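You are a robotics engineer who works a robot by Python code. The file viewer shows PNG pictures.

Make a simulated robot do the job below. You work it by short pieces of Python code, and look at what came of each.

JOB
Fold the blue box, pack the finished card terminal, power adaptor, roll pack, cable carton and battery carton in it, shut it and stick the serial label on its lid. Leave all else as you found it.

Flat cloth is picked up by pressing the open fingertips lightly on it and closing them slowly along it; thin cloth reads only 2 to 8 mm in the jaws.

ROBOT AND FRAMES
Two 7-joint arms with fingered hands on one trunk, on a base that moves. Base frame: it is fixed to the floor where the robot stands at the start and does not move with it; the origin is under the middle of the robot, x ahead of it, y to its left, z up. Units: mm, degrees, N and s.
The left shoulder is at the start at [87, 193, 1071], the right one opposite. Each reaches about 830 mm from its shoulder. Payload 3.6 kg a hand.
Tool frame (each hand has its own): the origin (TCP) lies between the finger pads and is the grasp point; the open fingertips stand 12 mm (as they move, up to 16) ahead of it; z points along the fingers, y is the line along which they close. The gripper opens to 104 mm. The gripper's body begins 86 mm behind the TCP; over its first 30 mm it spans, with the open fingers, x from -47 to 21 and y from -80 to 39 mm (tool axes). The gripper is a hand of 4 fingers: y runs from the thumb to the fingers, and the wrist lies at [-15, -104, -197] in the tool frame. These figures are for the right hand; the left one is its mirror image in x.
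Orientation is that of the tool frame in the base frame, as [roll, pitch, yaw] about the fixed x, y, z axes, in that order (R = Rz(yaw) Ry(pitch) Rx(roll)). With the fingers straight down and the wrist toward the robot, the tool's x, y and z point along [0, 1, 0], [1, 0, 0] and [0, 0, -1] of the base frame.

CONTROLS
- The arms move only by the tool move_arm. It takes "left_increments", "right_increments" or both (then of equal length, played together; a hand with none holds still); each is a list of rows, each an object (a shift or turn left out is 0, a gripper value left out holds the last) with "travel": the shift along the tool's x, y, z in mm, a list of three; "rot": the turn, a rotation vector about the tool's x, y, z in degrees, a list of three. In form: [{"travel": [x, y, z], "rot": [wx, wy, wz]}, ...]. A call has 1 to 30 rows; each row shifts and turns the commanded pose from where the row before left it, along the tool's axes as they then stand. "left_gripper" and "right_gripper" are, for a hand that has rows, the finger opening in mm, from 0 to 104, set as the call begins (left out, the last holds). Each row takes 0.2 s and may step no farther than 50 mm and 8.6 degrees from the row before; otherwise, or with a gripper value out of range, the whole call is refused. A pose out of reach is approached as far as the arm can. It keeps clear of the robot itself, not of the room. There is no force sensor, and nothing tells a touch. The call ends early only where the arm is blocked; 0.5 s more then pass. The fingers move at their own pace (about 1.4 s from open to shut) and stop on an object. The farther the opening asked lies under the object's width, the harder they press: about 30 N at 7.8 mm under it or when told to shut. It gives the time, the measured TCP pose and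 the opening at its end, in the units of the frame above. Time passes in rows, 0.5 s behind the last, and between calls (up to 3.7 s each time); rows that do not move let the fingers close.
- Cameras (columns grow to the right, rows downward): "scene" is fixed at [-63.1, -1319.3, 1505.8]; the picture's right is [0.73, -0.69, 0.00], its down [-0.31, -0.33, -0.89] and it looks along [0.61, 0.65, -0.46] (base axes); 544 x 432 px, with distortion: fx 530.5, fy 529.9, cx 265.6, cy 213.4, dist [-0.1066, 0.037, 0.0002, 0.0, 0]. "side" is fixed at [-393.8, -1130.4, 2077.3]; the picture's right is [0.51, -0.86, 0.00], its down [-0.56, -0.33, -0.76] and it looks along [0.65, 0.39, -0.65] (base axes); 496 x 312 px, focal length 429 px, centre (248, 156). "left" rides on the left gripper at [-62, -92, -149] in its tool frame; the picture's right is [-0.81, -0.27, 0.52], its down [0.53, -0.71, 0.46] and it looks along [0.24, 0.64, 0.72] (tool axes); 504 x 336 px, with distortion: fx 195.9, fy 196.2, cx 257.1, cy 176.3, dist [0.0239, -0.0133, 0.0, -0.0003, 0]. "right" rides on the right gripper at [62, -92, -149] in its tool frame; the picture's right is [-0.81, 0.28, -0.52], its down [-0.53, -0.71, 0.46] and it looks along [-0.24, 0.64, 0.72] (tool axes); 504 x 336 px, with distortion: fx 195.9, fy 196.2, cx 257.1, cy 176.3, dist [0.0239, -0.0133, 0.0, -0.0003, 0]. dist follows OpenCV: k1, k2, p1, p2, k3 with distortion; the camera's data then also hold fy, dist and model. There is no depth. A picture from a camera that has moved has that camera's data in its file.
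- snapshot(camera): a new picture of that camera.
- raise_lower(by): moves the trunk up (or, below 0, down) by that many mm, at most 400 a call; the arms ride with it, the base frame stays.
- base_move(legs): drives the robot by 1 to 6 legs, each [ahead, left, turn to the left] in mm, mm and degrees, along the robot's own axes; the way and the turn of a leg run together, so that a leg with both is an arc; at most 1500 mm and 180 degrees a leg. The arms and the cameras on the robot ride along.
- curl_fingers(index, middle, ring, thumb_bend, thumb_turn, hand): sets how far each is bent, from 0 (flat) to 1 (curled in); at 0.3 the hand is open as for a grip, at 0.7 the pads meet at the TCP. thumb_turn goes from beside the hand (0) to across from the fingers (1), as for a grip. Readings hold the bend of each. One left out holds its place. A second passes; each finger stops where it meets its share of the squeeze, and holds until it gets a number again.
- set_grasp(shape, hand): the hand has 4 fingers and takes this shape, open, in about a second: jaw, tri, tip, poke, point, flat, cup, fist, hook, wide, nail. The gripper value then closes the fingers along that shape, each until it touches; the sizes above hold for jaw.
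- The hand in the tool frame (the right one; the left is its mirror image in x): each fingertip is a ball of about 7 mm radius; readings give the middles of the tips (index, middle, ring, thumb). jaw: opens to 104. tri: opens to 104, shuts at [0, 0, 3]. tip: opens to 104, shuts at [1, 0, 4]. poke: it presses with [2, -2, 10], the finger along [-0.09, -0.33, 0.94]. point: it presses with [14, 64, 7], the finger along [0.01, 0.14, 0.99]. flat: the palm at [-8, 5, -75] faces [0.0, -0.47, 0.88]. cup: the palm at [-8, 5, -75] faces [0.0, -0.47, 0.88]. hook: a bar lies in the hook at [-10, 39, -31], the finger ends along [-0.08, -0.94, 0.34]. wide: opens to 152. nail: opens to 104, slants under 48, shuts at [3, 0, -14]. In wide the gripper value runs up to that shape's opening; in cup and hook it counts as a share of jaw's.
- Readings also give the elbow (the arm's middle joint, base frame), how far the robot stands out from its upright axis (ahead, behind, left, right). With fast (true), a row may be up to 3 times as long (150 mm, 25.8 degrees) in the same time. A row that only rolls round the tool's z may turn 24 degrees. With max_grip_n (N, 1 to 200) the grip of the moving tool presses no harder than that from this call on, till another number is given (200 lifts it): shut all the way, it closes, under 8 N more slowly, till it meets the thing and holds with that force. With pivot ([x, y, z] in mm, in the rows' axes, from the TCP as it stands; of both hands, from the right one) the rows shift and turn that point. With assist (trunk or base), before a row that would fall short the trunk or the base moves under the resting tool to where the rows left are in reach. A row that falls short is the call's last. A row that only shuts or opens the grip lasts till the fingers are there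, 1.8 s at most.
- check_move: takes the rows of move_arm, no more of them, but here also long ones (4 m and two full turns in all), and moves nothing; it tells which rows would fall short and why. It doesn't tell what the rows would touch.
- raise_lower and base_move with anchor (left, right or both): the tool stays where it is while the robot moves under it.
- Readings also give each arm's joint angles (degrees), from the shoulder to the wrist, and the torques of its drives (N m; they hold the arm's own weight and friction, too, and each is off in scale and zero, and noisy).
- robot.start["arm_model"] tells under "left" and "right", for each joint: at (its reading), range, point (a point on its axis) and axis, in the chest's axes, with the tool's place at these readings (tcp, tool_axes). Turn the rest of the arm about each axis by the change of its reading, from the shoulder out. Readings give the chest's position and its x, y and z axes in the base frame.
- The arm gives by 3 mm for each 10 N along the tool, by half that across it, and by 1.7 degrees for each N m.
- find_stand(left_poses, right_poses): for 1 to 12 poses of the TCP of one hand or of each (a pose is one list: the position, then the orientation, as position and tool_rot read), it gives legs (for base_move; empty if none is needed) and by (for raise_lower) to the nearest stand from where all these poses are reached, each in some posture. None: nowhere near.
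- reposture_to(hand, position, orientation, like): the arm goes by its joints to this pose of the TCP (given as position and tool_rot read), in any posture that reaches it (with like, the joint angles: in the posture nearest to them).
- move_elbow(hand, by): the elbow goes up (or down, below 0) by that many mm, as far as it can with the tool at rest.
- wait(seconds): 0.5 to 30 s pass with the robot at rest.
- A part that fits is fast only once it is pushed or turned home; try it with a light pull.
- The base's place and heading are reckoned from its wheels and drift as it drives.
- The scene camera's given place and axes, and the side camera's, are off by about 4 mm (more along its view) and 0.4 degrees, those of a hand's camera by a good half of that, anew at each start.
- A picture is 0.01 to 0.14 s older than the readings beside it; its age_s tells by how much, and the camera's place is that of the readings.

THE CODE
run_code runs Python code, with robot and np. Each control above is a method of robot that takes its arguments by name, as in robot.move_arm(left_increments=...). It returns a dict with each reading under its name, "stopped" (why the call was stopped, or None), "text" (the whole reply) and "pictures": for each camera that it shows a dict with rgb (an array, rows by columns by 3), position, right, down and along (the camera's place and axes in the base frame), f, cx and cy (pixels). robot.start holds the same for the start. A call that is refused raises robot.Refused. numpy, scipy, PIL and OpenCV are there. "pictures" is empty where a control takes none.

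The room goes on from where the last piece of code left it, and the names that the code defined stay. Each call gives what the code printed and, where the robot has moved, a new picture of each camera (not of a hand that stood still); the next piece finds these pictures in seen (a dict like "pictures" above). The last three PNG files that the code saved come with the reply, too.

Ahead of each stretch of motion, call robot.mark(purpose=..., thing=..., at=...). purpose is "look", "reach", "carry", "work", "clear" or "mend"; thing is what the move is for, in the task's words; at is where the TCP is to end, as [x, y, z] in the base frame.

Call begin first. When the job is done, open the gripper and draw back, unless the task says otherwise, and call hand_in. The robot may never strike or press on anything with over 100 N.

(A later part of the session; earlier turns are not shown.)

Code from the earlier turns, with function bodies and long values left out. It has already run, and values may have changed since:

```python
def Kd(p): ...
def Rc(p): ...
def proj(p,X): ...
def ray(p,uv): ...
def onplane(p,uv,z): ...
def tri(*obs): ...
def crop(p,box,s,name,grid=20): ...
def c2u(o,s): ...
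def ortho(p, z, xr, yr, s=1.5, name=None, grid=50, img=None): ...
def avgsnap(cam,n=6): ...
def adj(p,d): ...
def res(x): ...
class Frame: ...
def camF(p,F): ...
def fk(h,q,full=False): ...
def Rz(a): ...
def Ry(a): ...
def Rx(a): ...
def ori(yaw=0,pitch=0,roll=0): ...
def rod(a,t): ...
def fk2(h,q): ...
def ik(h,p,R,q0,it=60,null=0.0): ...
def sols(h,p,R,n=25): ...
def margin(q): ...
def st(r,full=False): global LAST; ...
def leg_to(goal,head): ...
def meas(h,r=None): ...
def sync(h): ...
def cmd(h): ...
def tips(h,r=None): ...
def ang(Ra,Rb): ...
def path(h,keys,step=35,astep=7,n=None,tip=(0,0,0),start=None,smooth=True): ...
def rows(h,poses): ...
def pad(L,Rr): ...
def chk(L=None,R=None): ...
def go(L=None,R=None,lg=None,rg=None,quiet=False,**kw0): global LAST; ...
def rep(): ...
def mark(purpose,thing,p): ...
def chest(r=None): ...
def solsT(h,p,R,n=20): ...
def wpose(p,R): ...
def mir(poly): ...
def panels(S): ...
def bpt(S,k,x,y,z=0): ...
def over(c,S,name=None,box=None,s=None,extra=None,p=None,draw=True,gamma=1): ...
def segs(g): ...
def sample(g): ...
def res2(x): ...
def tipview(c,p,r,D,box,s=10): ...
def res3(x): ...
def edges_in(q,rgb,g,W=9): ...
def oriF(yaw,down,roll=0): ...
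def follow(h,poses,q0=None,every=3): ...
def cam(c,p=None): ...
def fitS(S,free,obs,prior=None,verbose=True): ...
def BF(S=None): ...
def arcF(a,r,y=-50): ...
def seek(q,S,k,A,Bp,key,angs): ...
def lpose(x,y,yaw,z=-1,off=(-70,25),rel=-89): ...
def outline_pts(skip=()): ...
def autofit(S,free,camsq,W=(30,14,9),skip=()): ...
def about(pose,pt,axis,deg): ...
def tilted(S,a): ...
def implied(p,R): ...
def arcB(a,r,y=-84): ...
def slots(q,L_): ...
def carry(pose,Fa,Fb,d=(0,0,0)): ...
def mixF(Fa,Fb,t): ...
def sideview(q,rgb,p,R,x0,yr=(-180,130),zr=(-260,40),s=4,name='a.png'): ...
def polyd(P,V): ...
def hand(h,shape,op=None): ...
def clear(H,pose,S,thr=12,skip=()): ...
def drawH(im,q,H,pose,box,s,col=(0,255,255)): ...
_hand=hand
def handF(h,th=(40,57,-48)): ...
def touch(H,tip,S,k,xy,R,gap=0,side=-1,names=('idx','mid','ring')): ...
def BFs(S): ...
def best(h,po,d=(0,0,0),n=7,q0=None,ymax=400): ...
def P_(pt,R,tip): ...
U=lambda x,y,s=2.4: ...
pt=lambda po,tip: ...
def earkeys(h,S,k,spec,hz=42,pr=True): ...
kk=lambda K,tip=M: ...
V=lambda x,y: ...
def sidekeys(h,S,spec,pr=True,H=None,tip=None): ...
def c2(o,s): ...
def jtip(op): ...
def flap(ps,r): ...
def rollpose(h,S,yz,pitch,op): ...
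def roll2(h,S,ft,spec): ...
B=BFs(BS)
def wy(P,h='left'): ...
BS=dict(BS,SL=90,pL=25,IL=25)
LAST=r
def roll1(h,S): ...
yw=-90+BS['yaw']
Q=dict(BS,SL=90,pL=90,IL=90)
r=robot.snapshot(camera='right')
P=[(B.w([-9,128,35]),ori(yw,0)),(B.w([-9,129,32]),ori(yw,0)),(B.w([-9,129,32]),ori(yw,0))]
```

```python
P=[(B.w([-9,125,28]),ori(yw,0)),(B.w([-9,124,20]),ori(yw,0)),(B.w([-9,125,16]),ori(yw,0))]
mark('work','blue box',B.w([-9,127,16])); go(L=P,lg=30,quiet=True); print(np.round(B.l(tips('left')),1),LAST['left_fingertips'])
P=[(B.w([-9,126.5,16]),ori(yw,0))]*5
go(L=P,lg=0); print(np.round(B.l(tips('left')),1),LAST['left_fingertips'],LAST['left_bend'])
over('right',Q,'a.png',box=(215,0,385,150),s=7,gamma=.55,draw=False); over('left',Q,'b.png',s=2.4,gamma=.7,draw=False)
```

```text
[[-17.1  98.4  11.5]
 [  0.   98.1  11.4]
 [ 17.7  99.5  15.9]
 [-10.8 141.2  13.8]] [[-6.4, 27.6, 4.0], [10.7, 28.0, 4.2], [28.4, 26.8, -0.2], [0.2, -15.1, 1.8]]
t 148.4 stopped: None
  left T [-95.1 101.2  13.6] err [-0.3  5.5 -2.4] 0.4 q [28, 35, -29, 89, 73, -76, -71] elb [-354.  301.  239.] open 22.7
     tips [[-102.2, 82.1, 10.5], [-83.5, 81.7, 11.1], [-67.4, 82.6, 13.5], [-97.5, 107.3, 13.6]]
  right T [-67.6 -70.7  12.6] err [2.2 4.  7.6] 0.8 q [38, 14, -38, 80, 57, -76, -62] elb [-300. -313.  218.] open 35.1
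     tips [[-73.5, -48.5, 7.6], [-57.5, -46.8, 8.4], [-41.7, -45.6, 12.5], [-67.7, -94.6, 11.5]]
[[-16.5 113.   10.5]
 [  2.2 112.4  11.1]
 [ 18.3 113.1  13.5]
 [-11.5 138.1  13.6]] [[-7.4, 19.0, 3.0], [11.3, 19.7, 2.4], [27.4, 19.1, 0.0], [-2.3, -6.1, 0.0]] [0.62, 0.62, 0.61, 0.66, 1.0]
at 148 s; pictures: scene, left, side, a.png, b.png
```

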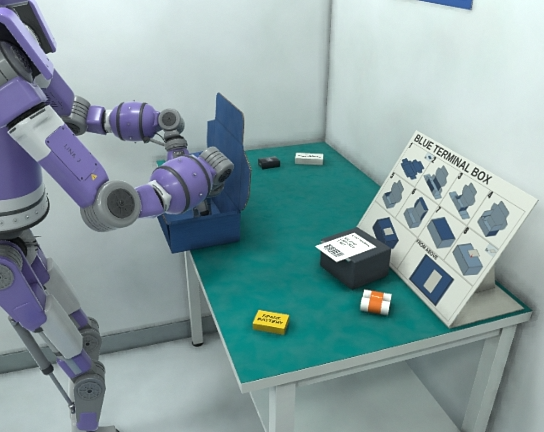

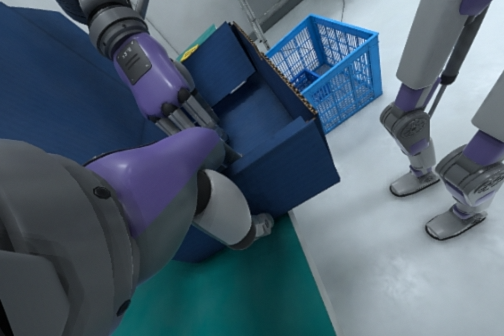

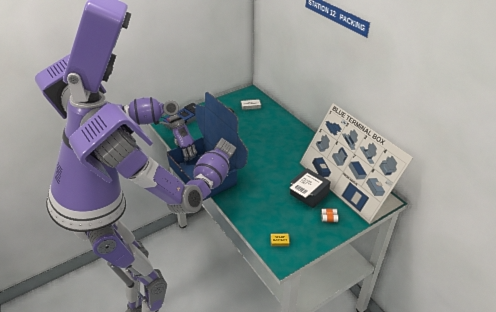

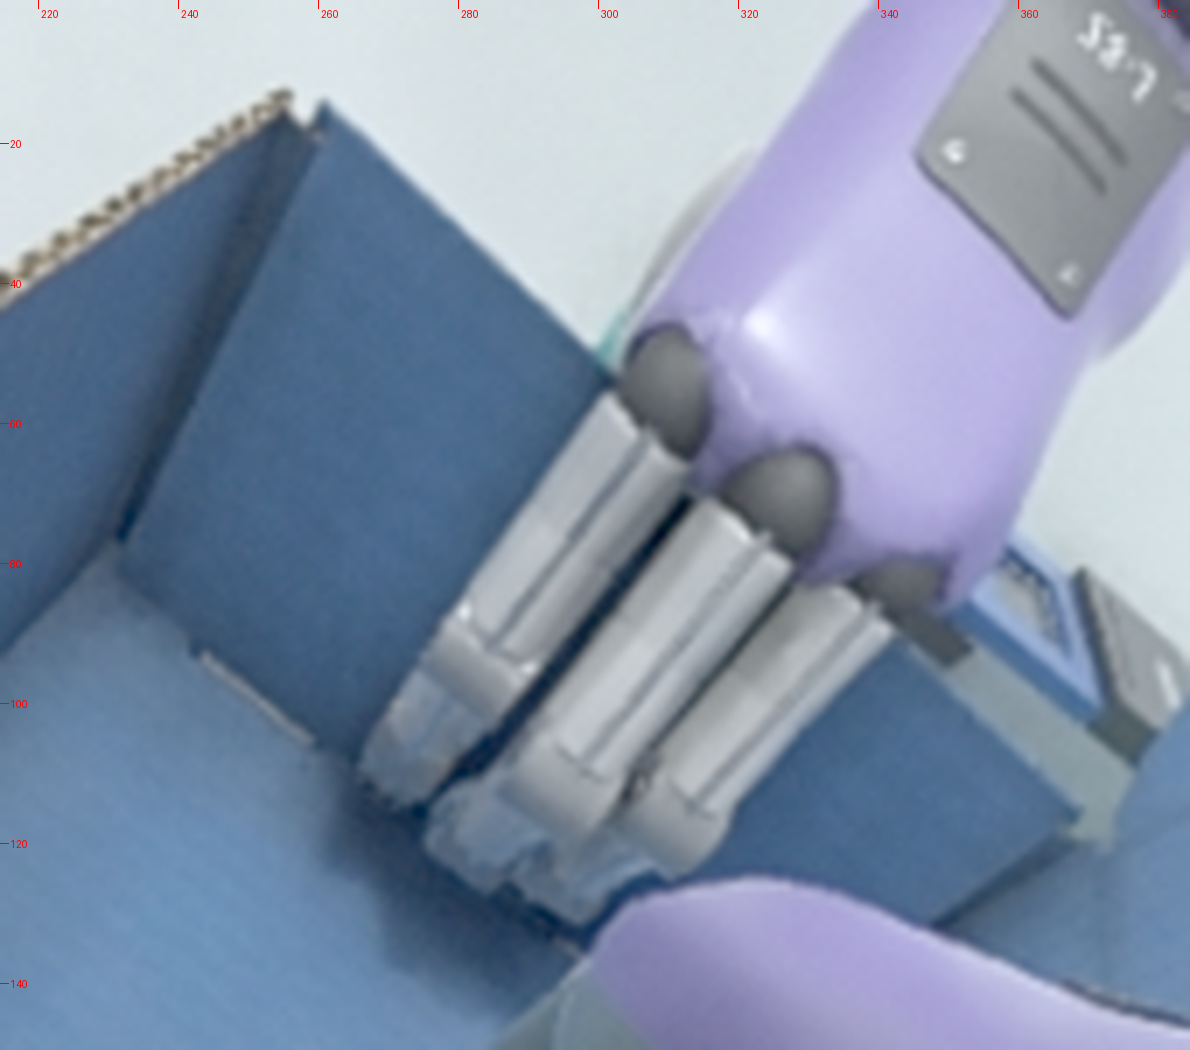

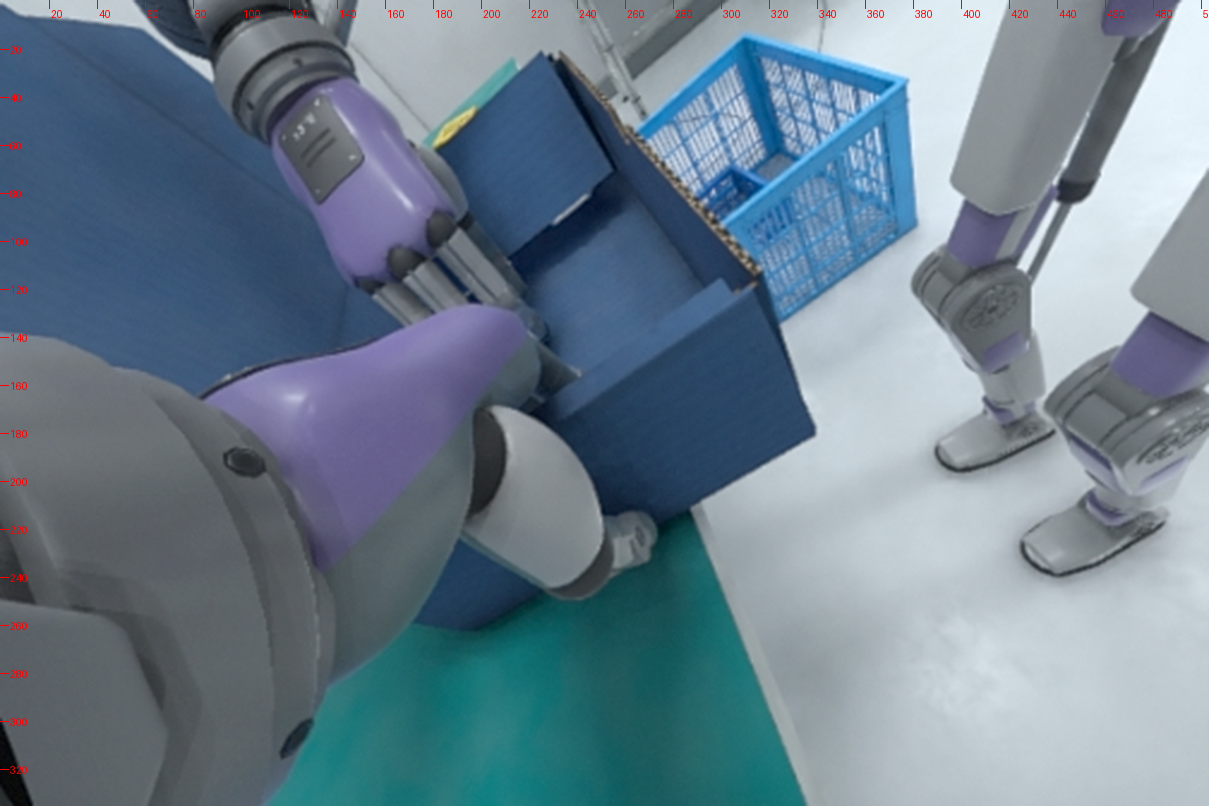

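```python
mark('work','blue box',cmd('left')[0])
r=robot.curl_fingers(index=.72,middle=.72,ring=.72,hand='left'); LAST=r; rep(); print(np.round(B.l(tips('left')),1),LAST['left_fingertips'],LAST['left_bend'])
over('right',Q,'a.png',box=(215,0,385,150),s=7,gamma=.55,draw=False); over('left',Q,'b.png',box=(200,80,370,230),s=6,gamma=.55,draw=False)
```

```text
t 149.3 stopped: None
  left T [-96.1  99.5  14.1] err [-1.2  3.8 -1.9] 0.2 q [28, 35, -28, 89, 74, -76, -71] elb [-354.  301.  239.] open 12.2
     tips [[-102.8, 81.5, 8.8], [-84.1, 81.8, 8.8], [-66.0, 82.5, 12.4], [-97.4, 107.1, 13.5]]
  right T [-67.6 -70.8  12.6] err [2.2 3.9 7.6] 0.8 q [38, 14, -38, 80, 57, -76, -62] elb [-300. -313.  218.] open 35.1
     tips [[-73.4, -48.6, 7.6], [-57.5, -46.8, 8.4], [-41.7, -45.7, 12.5], [-67.6, -94.7, 11.5]]
[[-17.1 112.4   8.8]
 [  1.6 112.5   8.8]
 [ 19.7 112.9  12.4]
 [-11.4 138.   13.5]] [[-6.9, 17.9, 5.3], [11.8, 17.8, 5.3], [29.9, 17.3, 1.8], [-1.2, -7.7, 0.5]] [0.61, 0.61, 0.61, 0.66, 1.0]
at 149 s; pictures: scene, left, side, a.png, b.png
```

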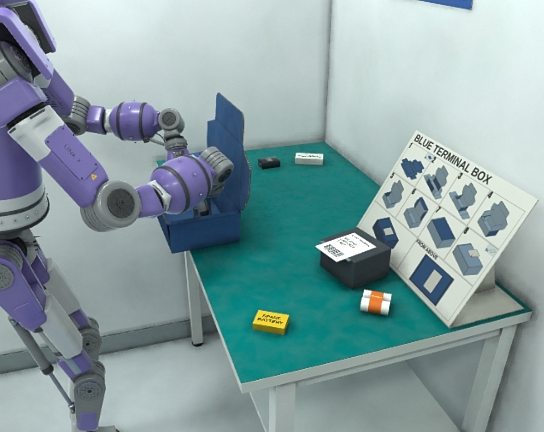

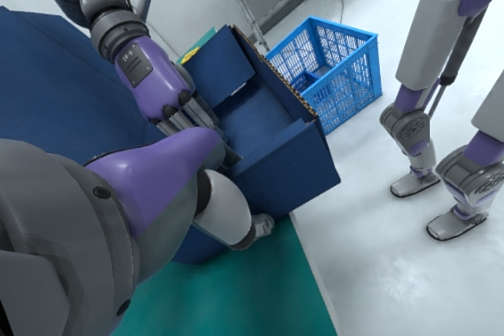

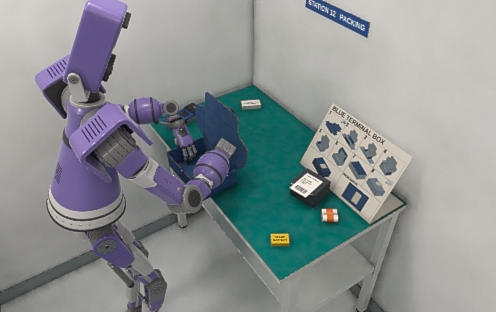

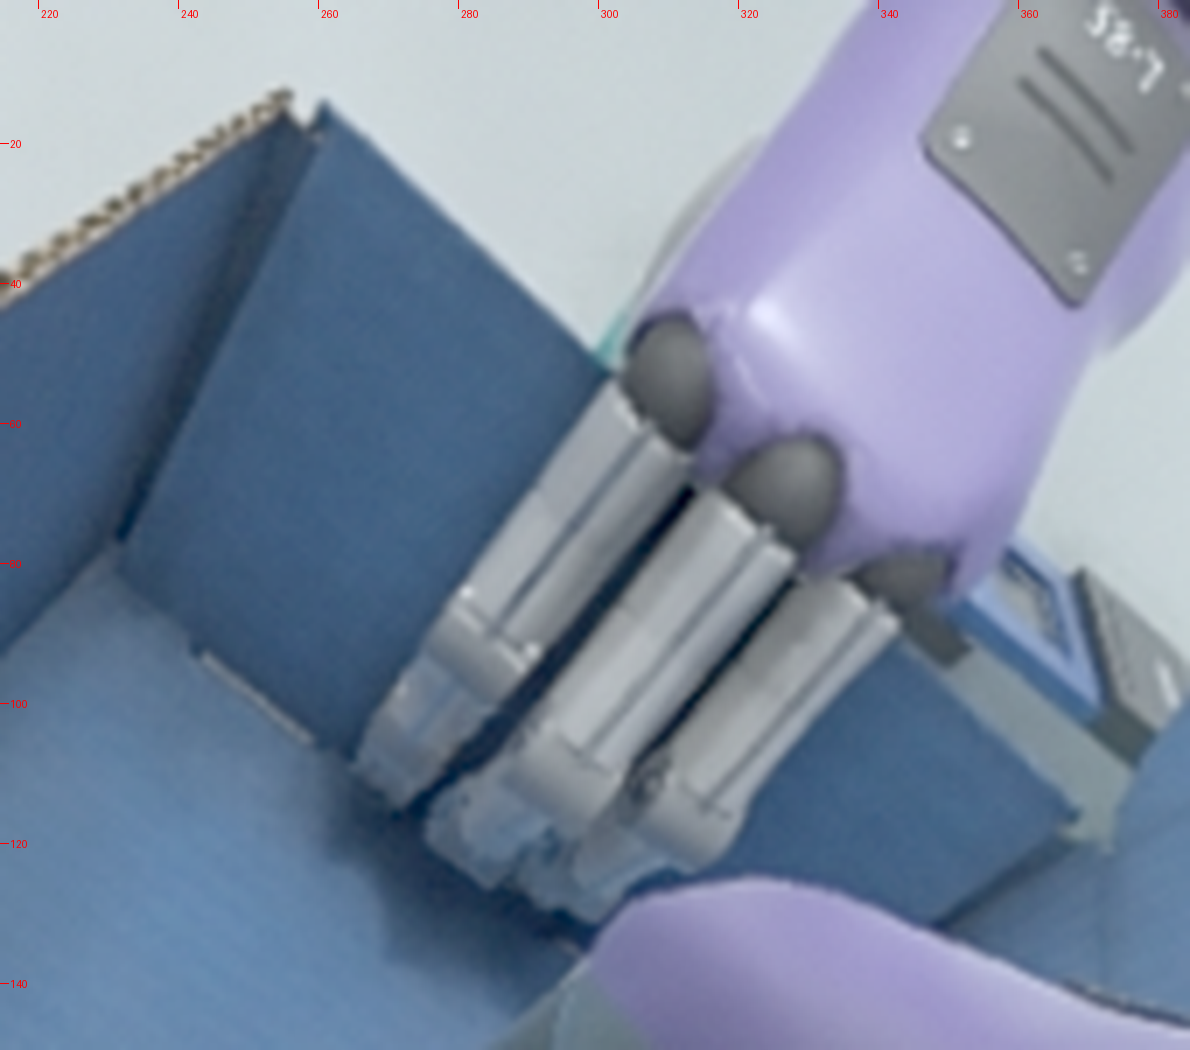

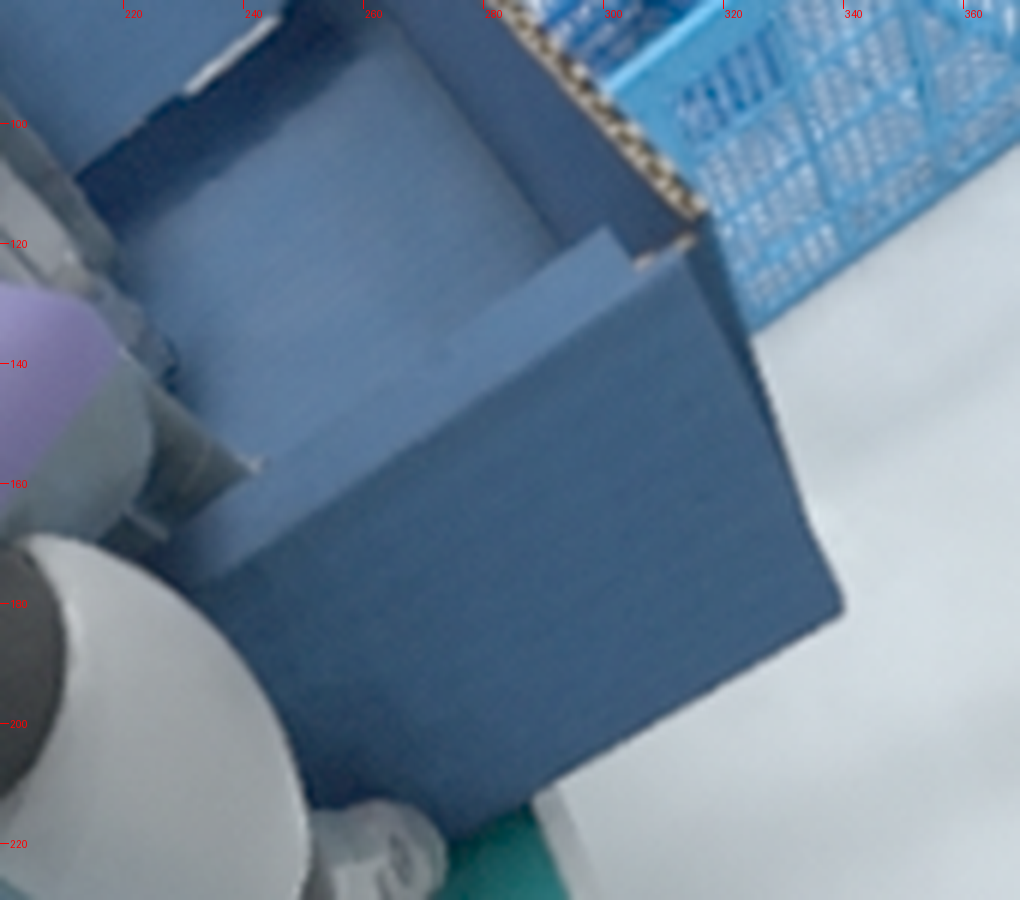

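```python
P=[(B.w([-9,129.5,18]),ori(yw,0)),(B.w([-9,132.5,19]),ori(yw,0)),(B.w([-9,134,19]),ori(yw,0))]
mark('work','blue box',P[-1][0]); go(L=P); print(np.round(B.l(tips('left')),1),LAST['left_fingertips'],LAST['left_bend'])
sl=[(bpt(BS,'base',x0,126.8),bpt(BS,'base',x1,126.8)) for x0,x1 in((-62.5,-29),(29,62.5))]
over('right',Q,'a.png',box=(215,60,325,150),s=10,gamma=.55,draw=False,extra=sl); over('left',Q,'b.png',box=(200,80,370,230),s=6,gamma=.55,draw=False)
```

```text
t 150.1 stopped: None
  left T [-96.3 103.5  15.8] err [-1.4  0.3 -3.2] 0.3 q [27, 36, -28, 89, 74, -76, -72] elb [-355.  303.  240.] open 9.2
     tips [[-103.0, 85.5, 10.5], [-84.3, 85.8, 10.6], [-66.3, 86.5, 14.1], [-97.6, 109.2, 16.2]]
  right T [-67.7 -70.9  12.8] err [2.1 3.9 7.8] 1.0 q [38, 14, -38, 80, 57, -76, -62] elb [-300. -313.  218.] open 35.2
     tips [[-73.6, -48.6, 7.9], [-57.6, -46.9, 8.6], [-41.8, -45.7, 12.7], [-67.7, -94.7, 11.6]]
[[-17.3 116.4  10.5]
 [  1.4 116.5  10.6]
 [ 19.5 117.   14.1]
 [-11.6 140.   16.2]] [[-6.9, 17.9, 5.3], [11.8, 17.8, 5.3], [29.9, 17.3, 1.8], [-1.2, -5.7, -0.5]] [0.61, 0.61, 0.61, 0.67, 1.0]
at 150 s; pictures: scene, left, side, a.png, b.png
```

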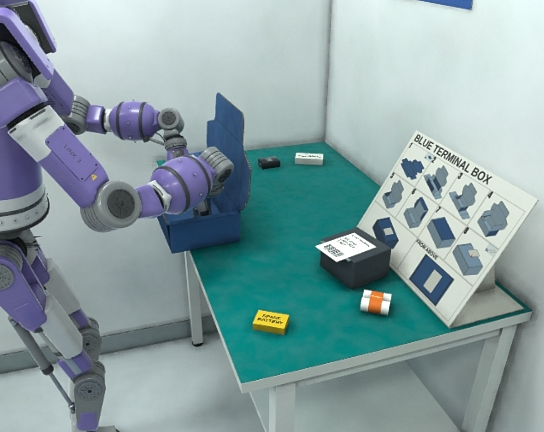

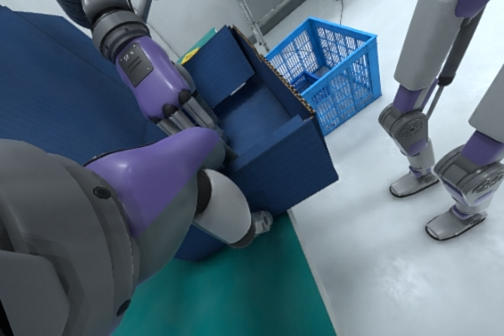

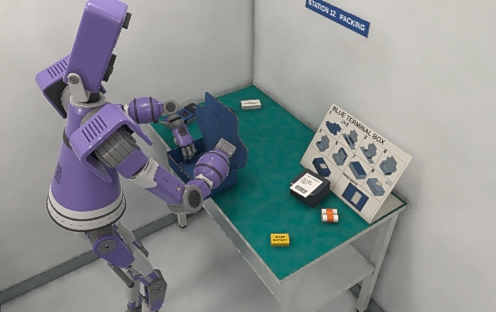

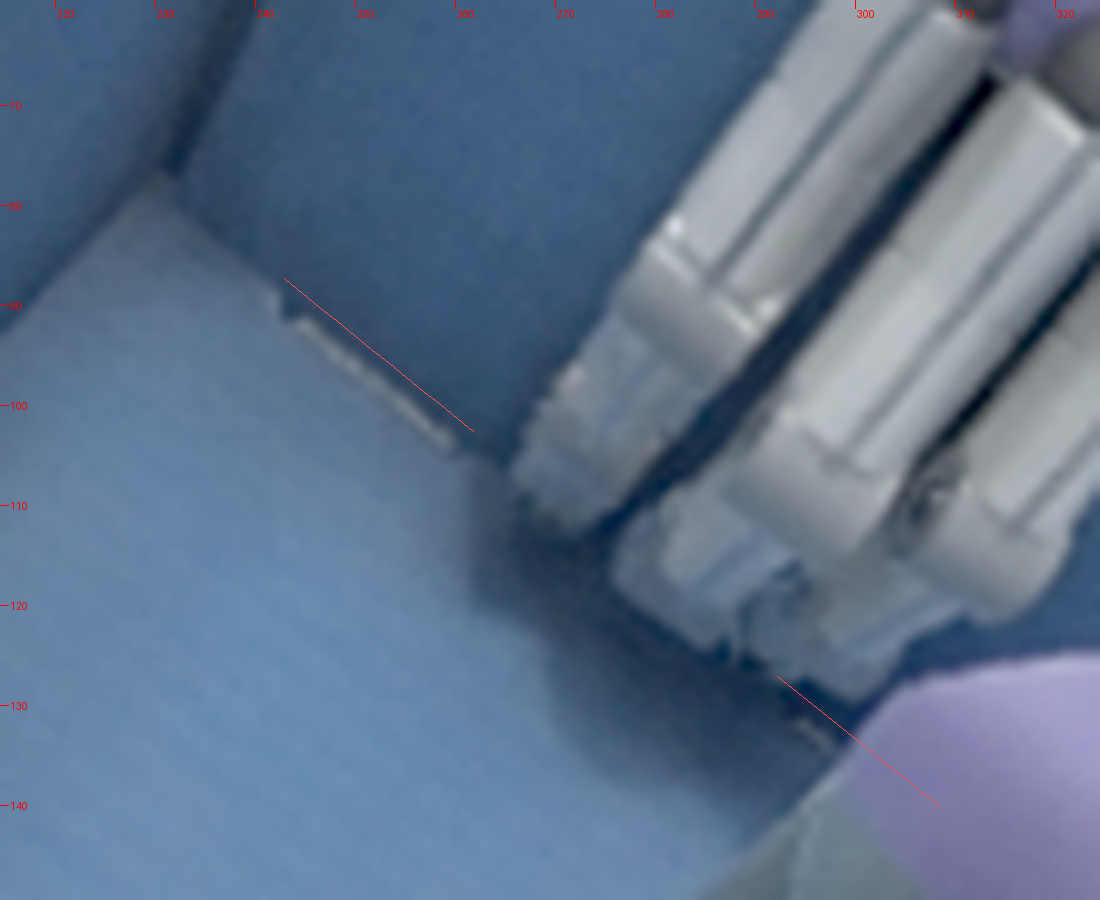

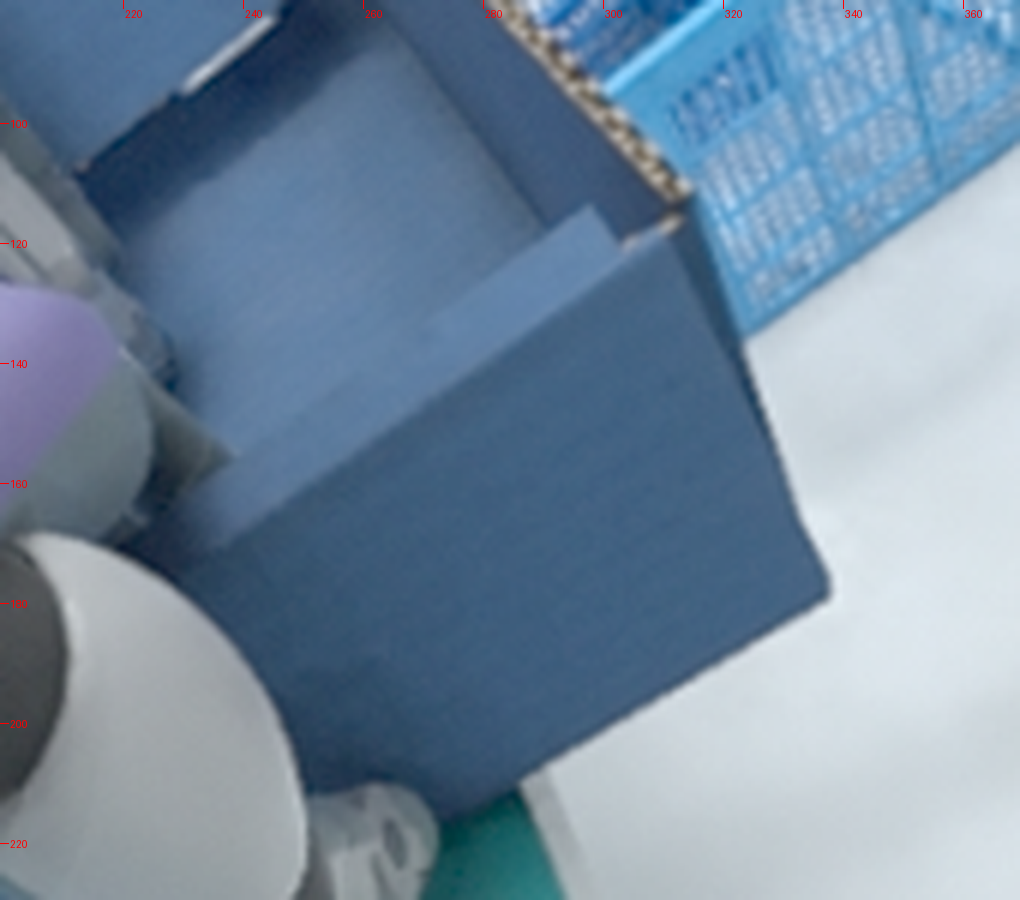

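```python
P=[(B.w([-9,136.5,19]),ori(yw,0)),(B.w([-9,139,19]),ori(yw,0))]
mark('work','blue box',P[-1][0]); go(L=P); print(np.round(B.l(tips('left')),1),LAST['left_fingertips'],LAST['left_bend'])
over('right',Q,'a.png',box=(215,60,325,150),s=10,gamma=.55,draw=False); over('left',Q,'b.png',box=(200,80,370,230),s=6,gamma=.55,draw=False)
```

```text
t 150.8 stopped: None
  left T [-97.1 108.5  15.5] err [-2.1  0.3 -3.5] 0.5 q [27, 36, -28, 89, 75, -76, -72] elb [-355.  301.  237.] open 6.2
     tips [[-104.9, 88.8, 11.3], [-85.5, 88.9, 10.1], [-66.1, 90.5, 13.7], [-97.8, 108.1, 17.6]]
  right T [-67.6 -71.2  13. ] err [2.2 3.6 8. ] 1.0 q [38, 14, -38, 80, 57, -76, -62] elb [-300. -313.  218.] open 35.2
     tips [[-73.7, -48.4, 8.5], [-57.7, -47.1, 8.8], [-41.8, -46.0, 12.9], [-67.6, -95.0, 11.8]]
[[-19.2 119.7  11.3]
 [  0.2 119.6  10.1]
 [ 19.7 120.9  13.7]
 [-11.8 139.   17.6]] [[-8.0, 19.6, 4.3], [11.4, 19.7, 5.5], [30.9, 18.3, 2.0], [-0.7, 0.4, -2.1]] [0.6, 0.6, 0.6, 0.68, 1.0]
at 151 s; pictures: scene, left, side, a.png, b.png
```

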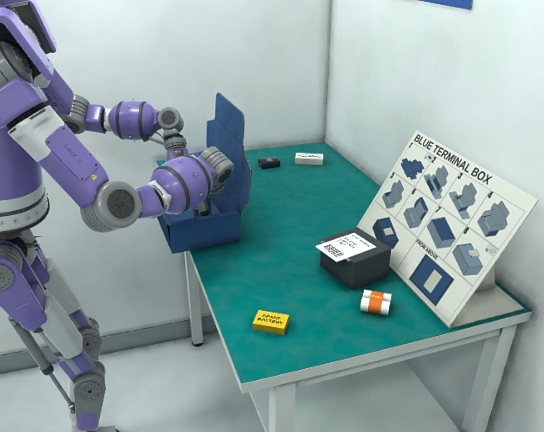

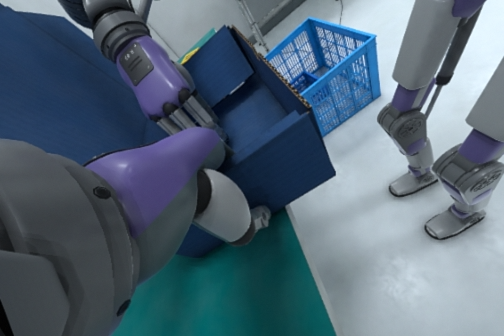

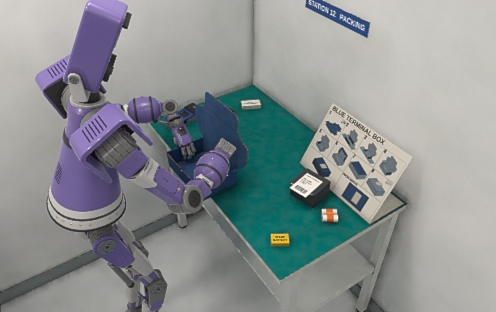

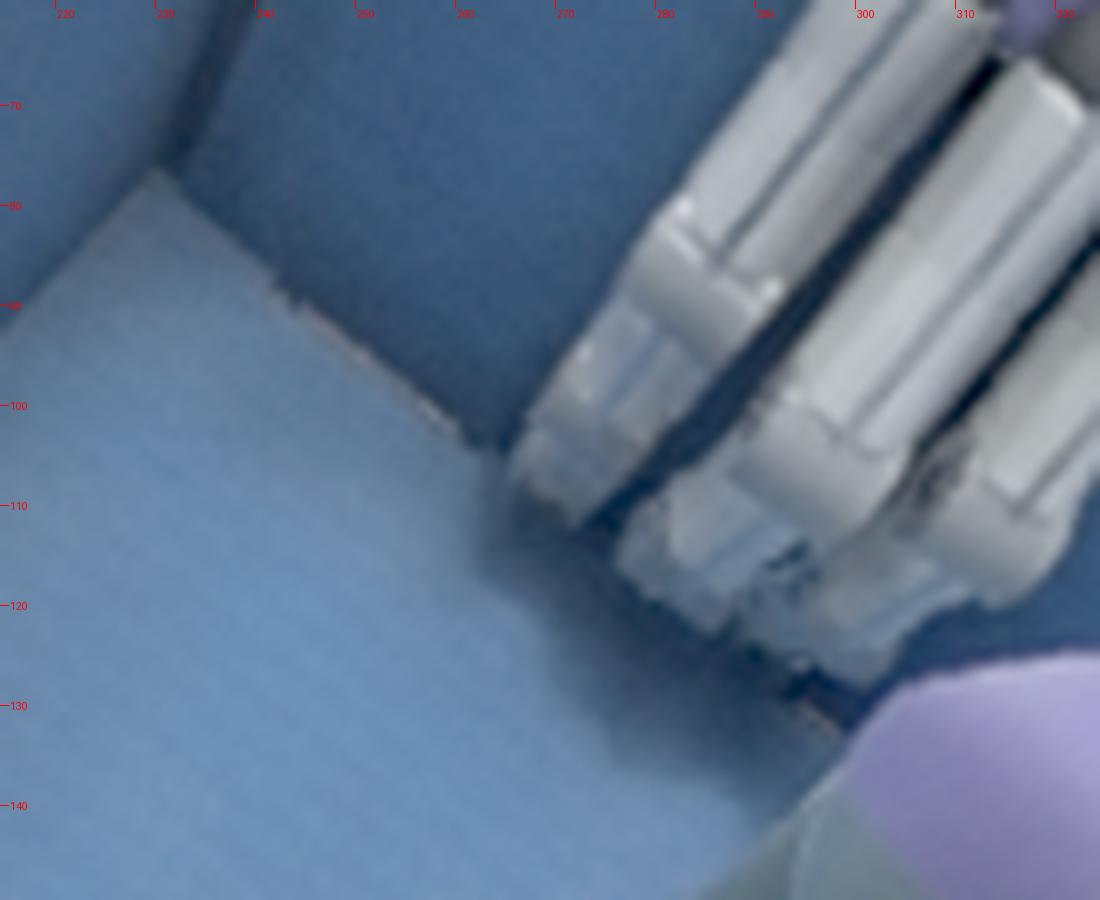

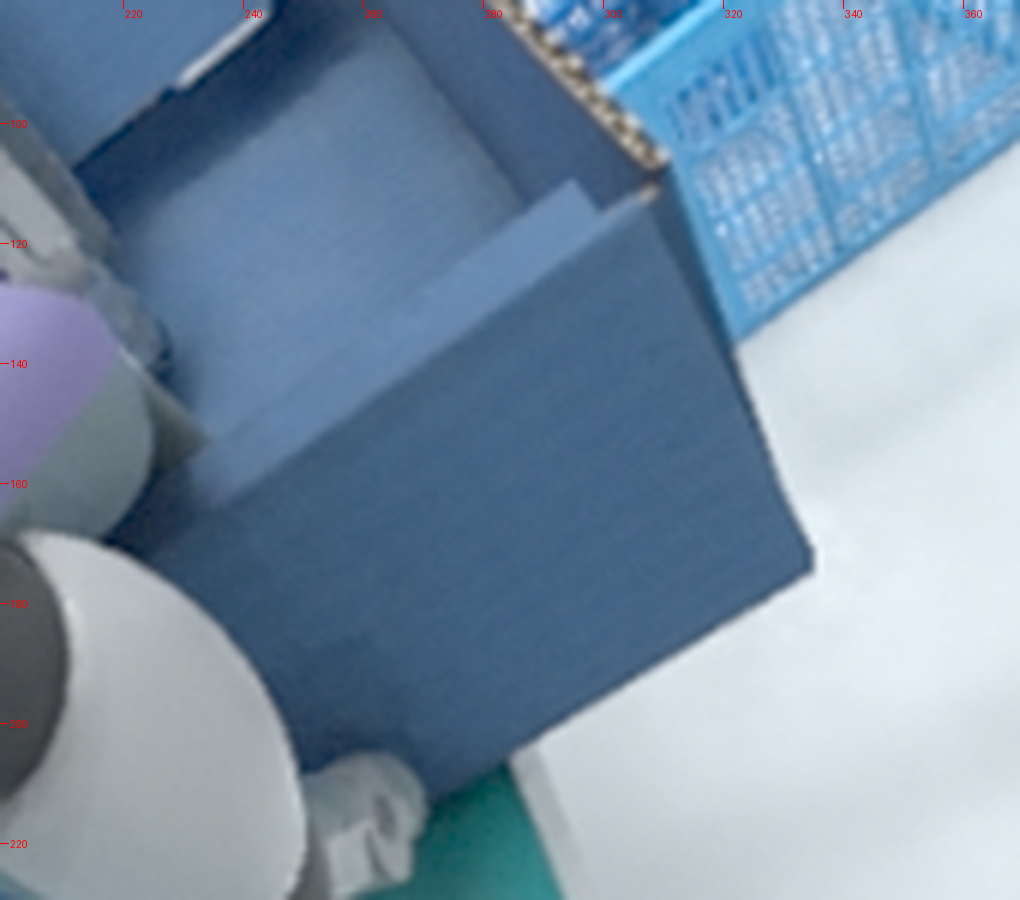

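```python
P=[(B.w([-9,132,20]),ori(yw,0)),(B.w([-9,127,22]),ori(yw,0)),(B.w([-9,127,24]),ori(yw,0))]
mark('clear','blue box',P[-1][0]); go(L=P,lg=34); print(np.round(B.l(tips('left')),1),LAST['left_fingertips'],LAST['left_bend'])
over('right',Q,'a.png',box=(215,60,325,150),s=10,gamma=.55,draw=False); over('left',Q,'b.png',box=(200,80,370,230),s=6,gamma=.55,draw=False)
```

```text
t 152.0 stopped: None
  left T [-94.7  96.7  24.1] err [0.1 0.5 0.1] 0.4 q [28, 36, -28, 91, 74, -76, -69] elb [-351.  299.  240.] open 35.4
     tips [[-100.0, 72.0, 19.4], [-81.7, 71.8, 19.7], [-66.8, 70.5, 23.9], [-95.1, 122.0, 21.6]]
  right T [-67.5 -71.2  12.5] err [2.3 3.5 7.5] 0.9 q [38, 14, -38, 80, 57, -76, -62] elb [-300. -313.  218.] open 35.2
     tips [[-73.5, -48.5, 7.9], [-57.5, -47.2, 8.3], [-41.6, -46.0, 12.4], [-67.5, -95.1, 11.4]]
[[-14.5 102.8  19.4]
 [  3.9 102.4  19.7]
 [ 18.7 101.   23.9]
 [ -8.9 152.9  21.6]] [[-5.7, 24.6, 4.7], [12.6, 25.1, 4.4], [27.5, 26.6, 0.3], [0.1, -25.4, 2.4]] [0.56, 0.56, 0.56, 0.56, 1.0]
at 152 s; pictures: scene, left, side, a.png, b.png
```

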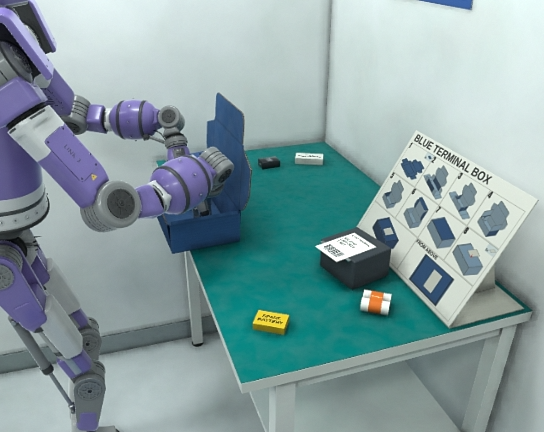

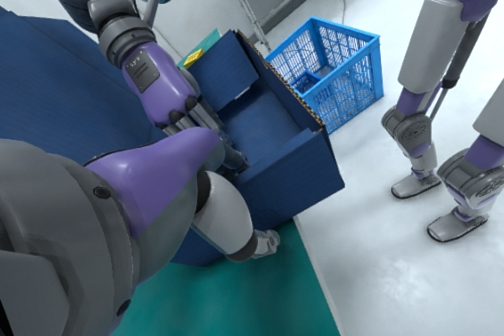

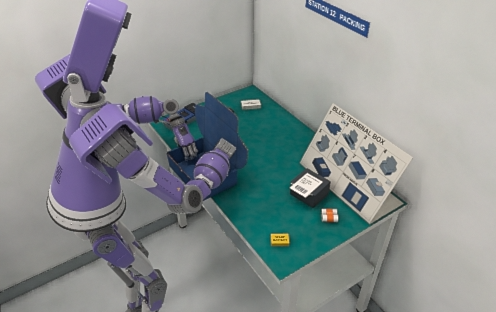

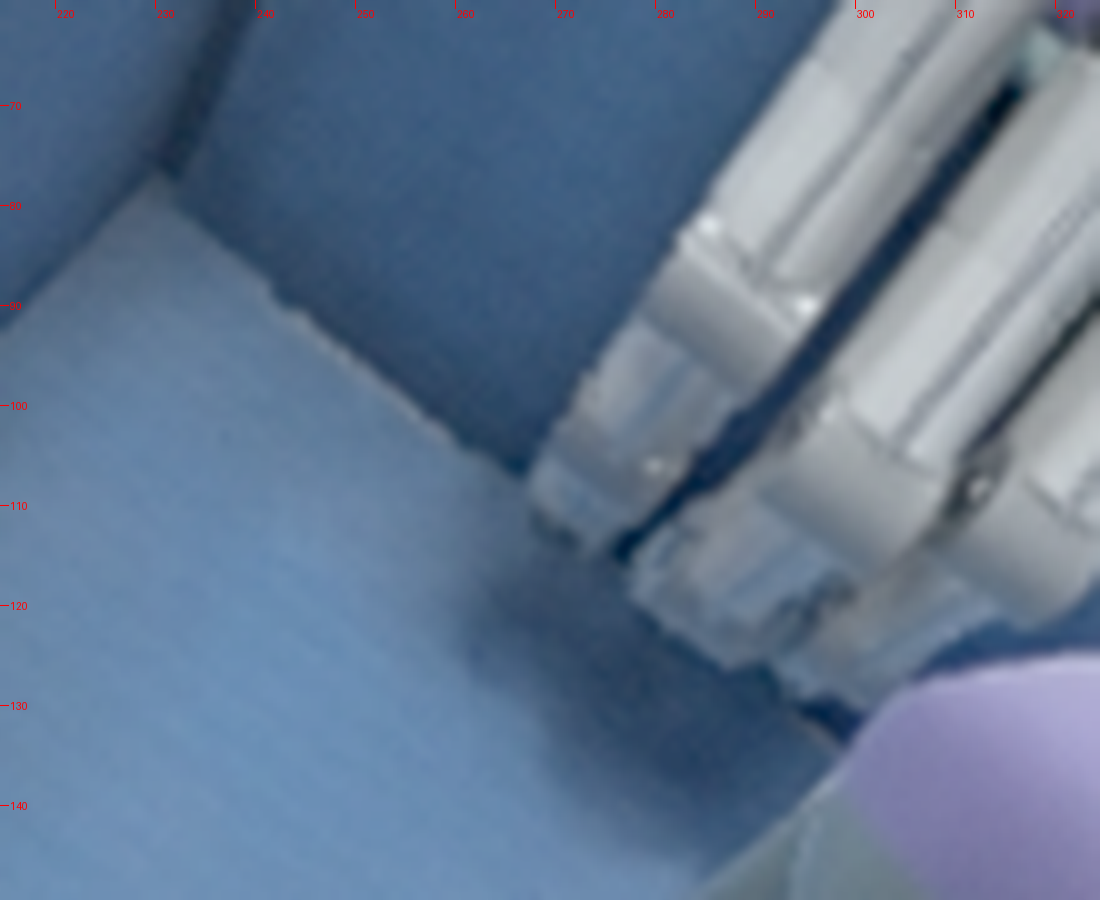

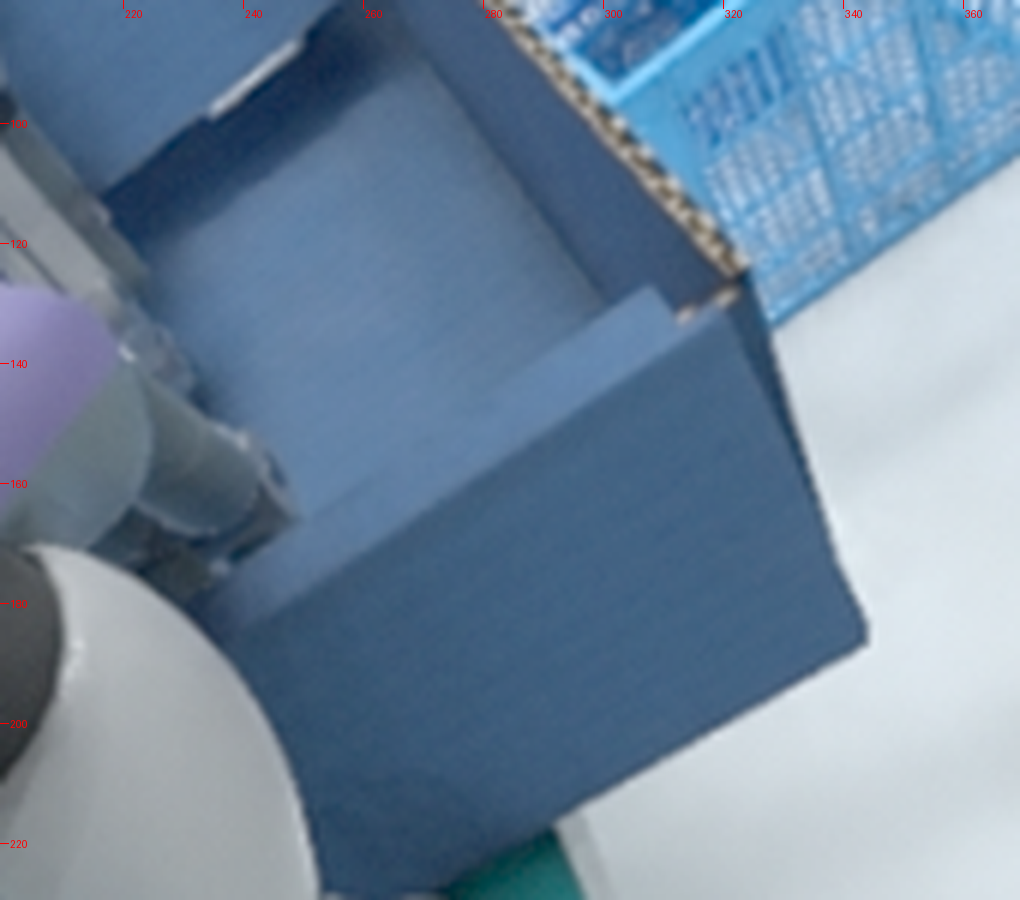

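```python
BS=dict(BS,SL=90,pL=90,IL=90)
R0=ori(yw,0)
P=path('left',[(B.w([-6,128,88]),R0),(B.w([-2,138,105]),R0),(B.w([0,151,104]),R0),(B.w([0,153,97]),R0)],step=26)+[(B.w([0,153,90]),R0),(B.w([0,153,85]),R0)]
for po in P: print(np.round(B.l(po[0])),clear(_hand('left','jaw',34),po,BS,4))
mark('work','blue box',P[-1][0]); go(L=P); print(np.round(B.l(tips('left')),1))
over('right',Q,'a.png',box=(215,0,385,150),s=7,gamma=.55,draw=False); over('left',BS,'b.png',s=2.4,gamma=.6)
```

```text
[ -9. 127.  46.] []
[ -8. 127.  67.] []
[ -6. 128.  87.] []
[ -2. 138. 105.] []
[ -0. 153.  97.] ['idx-SL 2@-6,224', 'mid-SL 2@11,224', 'ring-SL 2@28,224', 'idx-pL -0@-6,219', 'mid-pL -0@11,219', 'ring-pL -0@28,219', 'idx-IL 2@-6,212', 'mid-IL 2@11,212', 'ring-IL 2@28,212']
[ -0. 153.  90.] ['mid-eBL 4@163,213', 'ring-eBL -1@165,196', 'idx-SL -3@-6,217', 'mid-SL -3@11,217', 'ring-SL -3@28,217', 'idx-pL -7@-6,219', 'mid-pL -7@11,219', 'ring-pL -7@28,219', 'idx-IL -4@-6,219', 'mid-IL -4@11,219', 'ring-IL -4@28,219']
[ -0. 153.  85.] ['idx-eFL 2@-160,216', 'mid-eBL -1@158,213', 'ring-eBL -5@160,196', 'idx-SL -3@-6,212', 'mid-SL -3@11,212', 'ring-SL -3@28,212', 'idx-pL -6@-6,219', 'mid-pL -6@11,219', 'ring-pL -6@28,219', 'idx-IL -5@-6,224', 'mid-IL -5@11,224', 'ring-IL -5@28,224']
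t 153.7 stopped: None
  left T [-87.6 121.1  92.3] err [-1.4 -1.2  7.3] 0.8 q [31, 41, -25, 97, 80, -83, -65] elb [-342.  326.  260.] open 34.8
     tips [[-93.8, 99.0, 89.3], [-76.5, 98.6, 89.0], [-59.4, 96.8, 92.3], [-87.8, 146.5, 88.4]]
  right T [-67.1 -71.   11.8] err [2.8 3.7 6.8] 0.9 q [38, 14, -38, 80, 57, -76, -62] elb [-300. -313.  218.] open 35.3
     tips [[-73.1, -48.3, 7.2], [-57.0, -47.0, 7.6], [-41.2, -45.8, 11.8], [-67.1, -94.9, 10.7]]
[[ -7.9 129.8  89.3]
 [  9.4 129.2  89. ]
 [ 26.4 127.2  92.3]
 [ -1.3 177.2  88.4]]
at 154 s; pictures: scene, left, side, a.png, b.png
```

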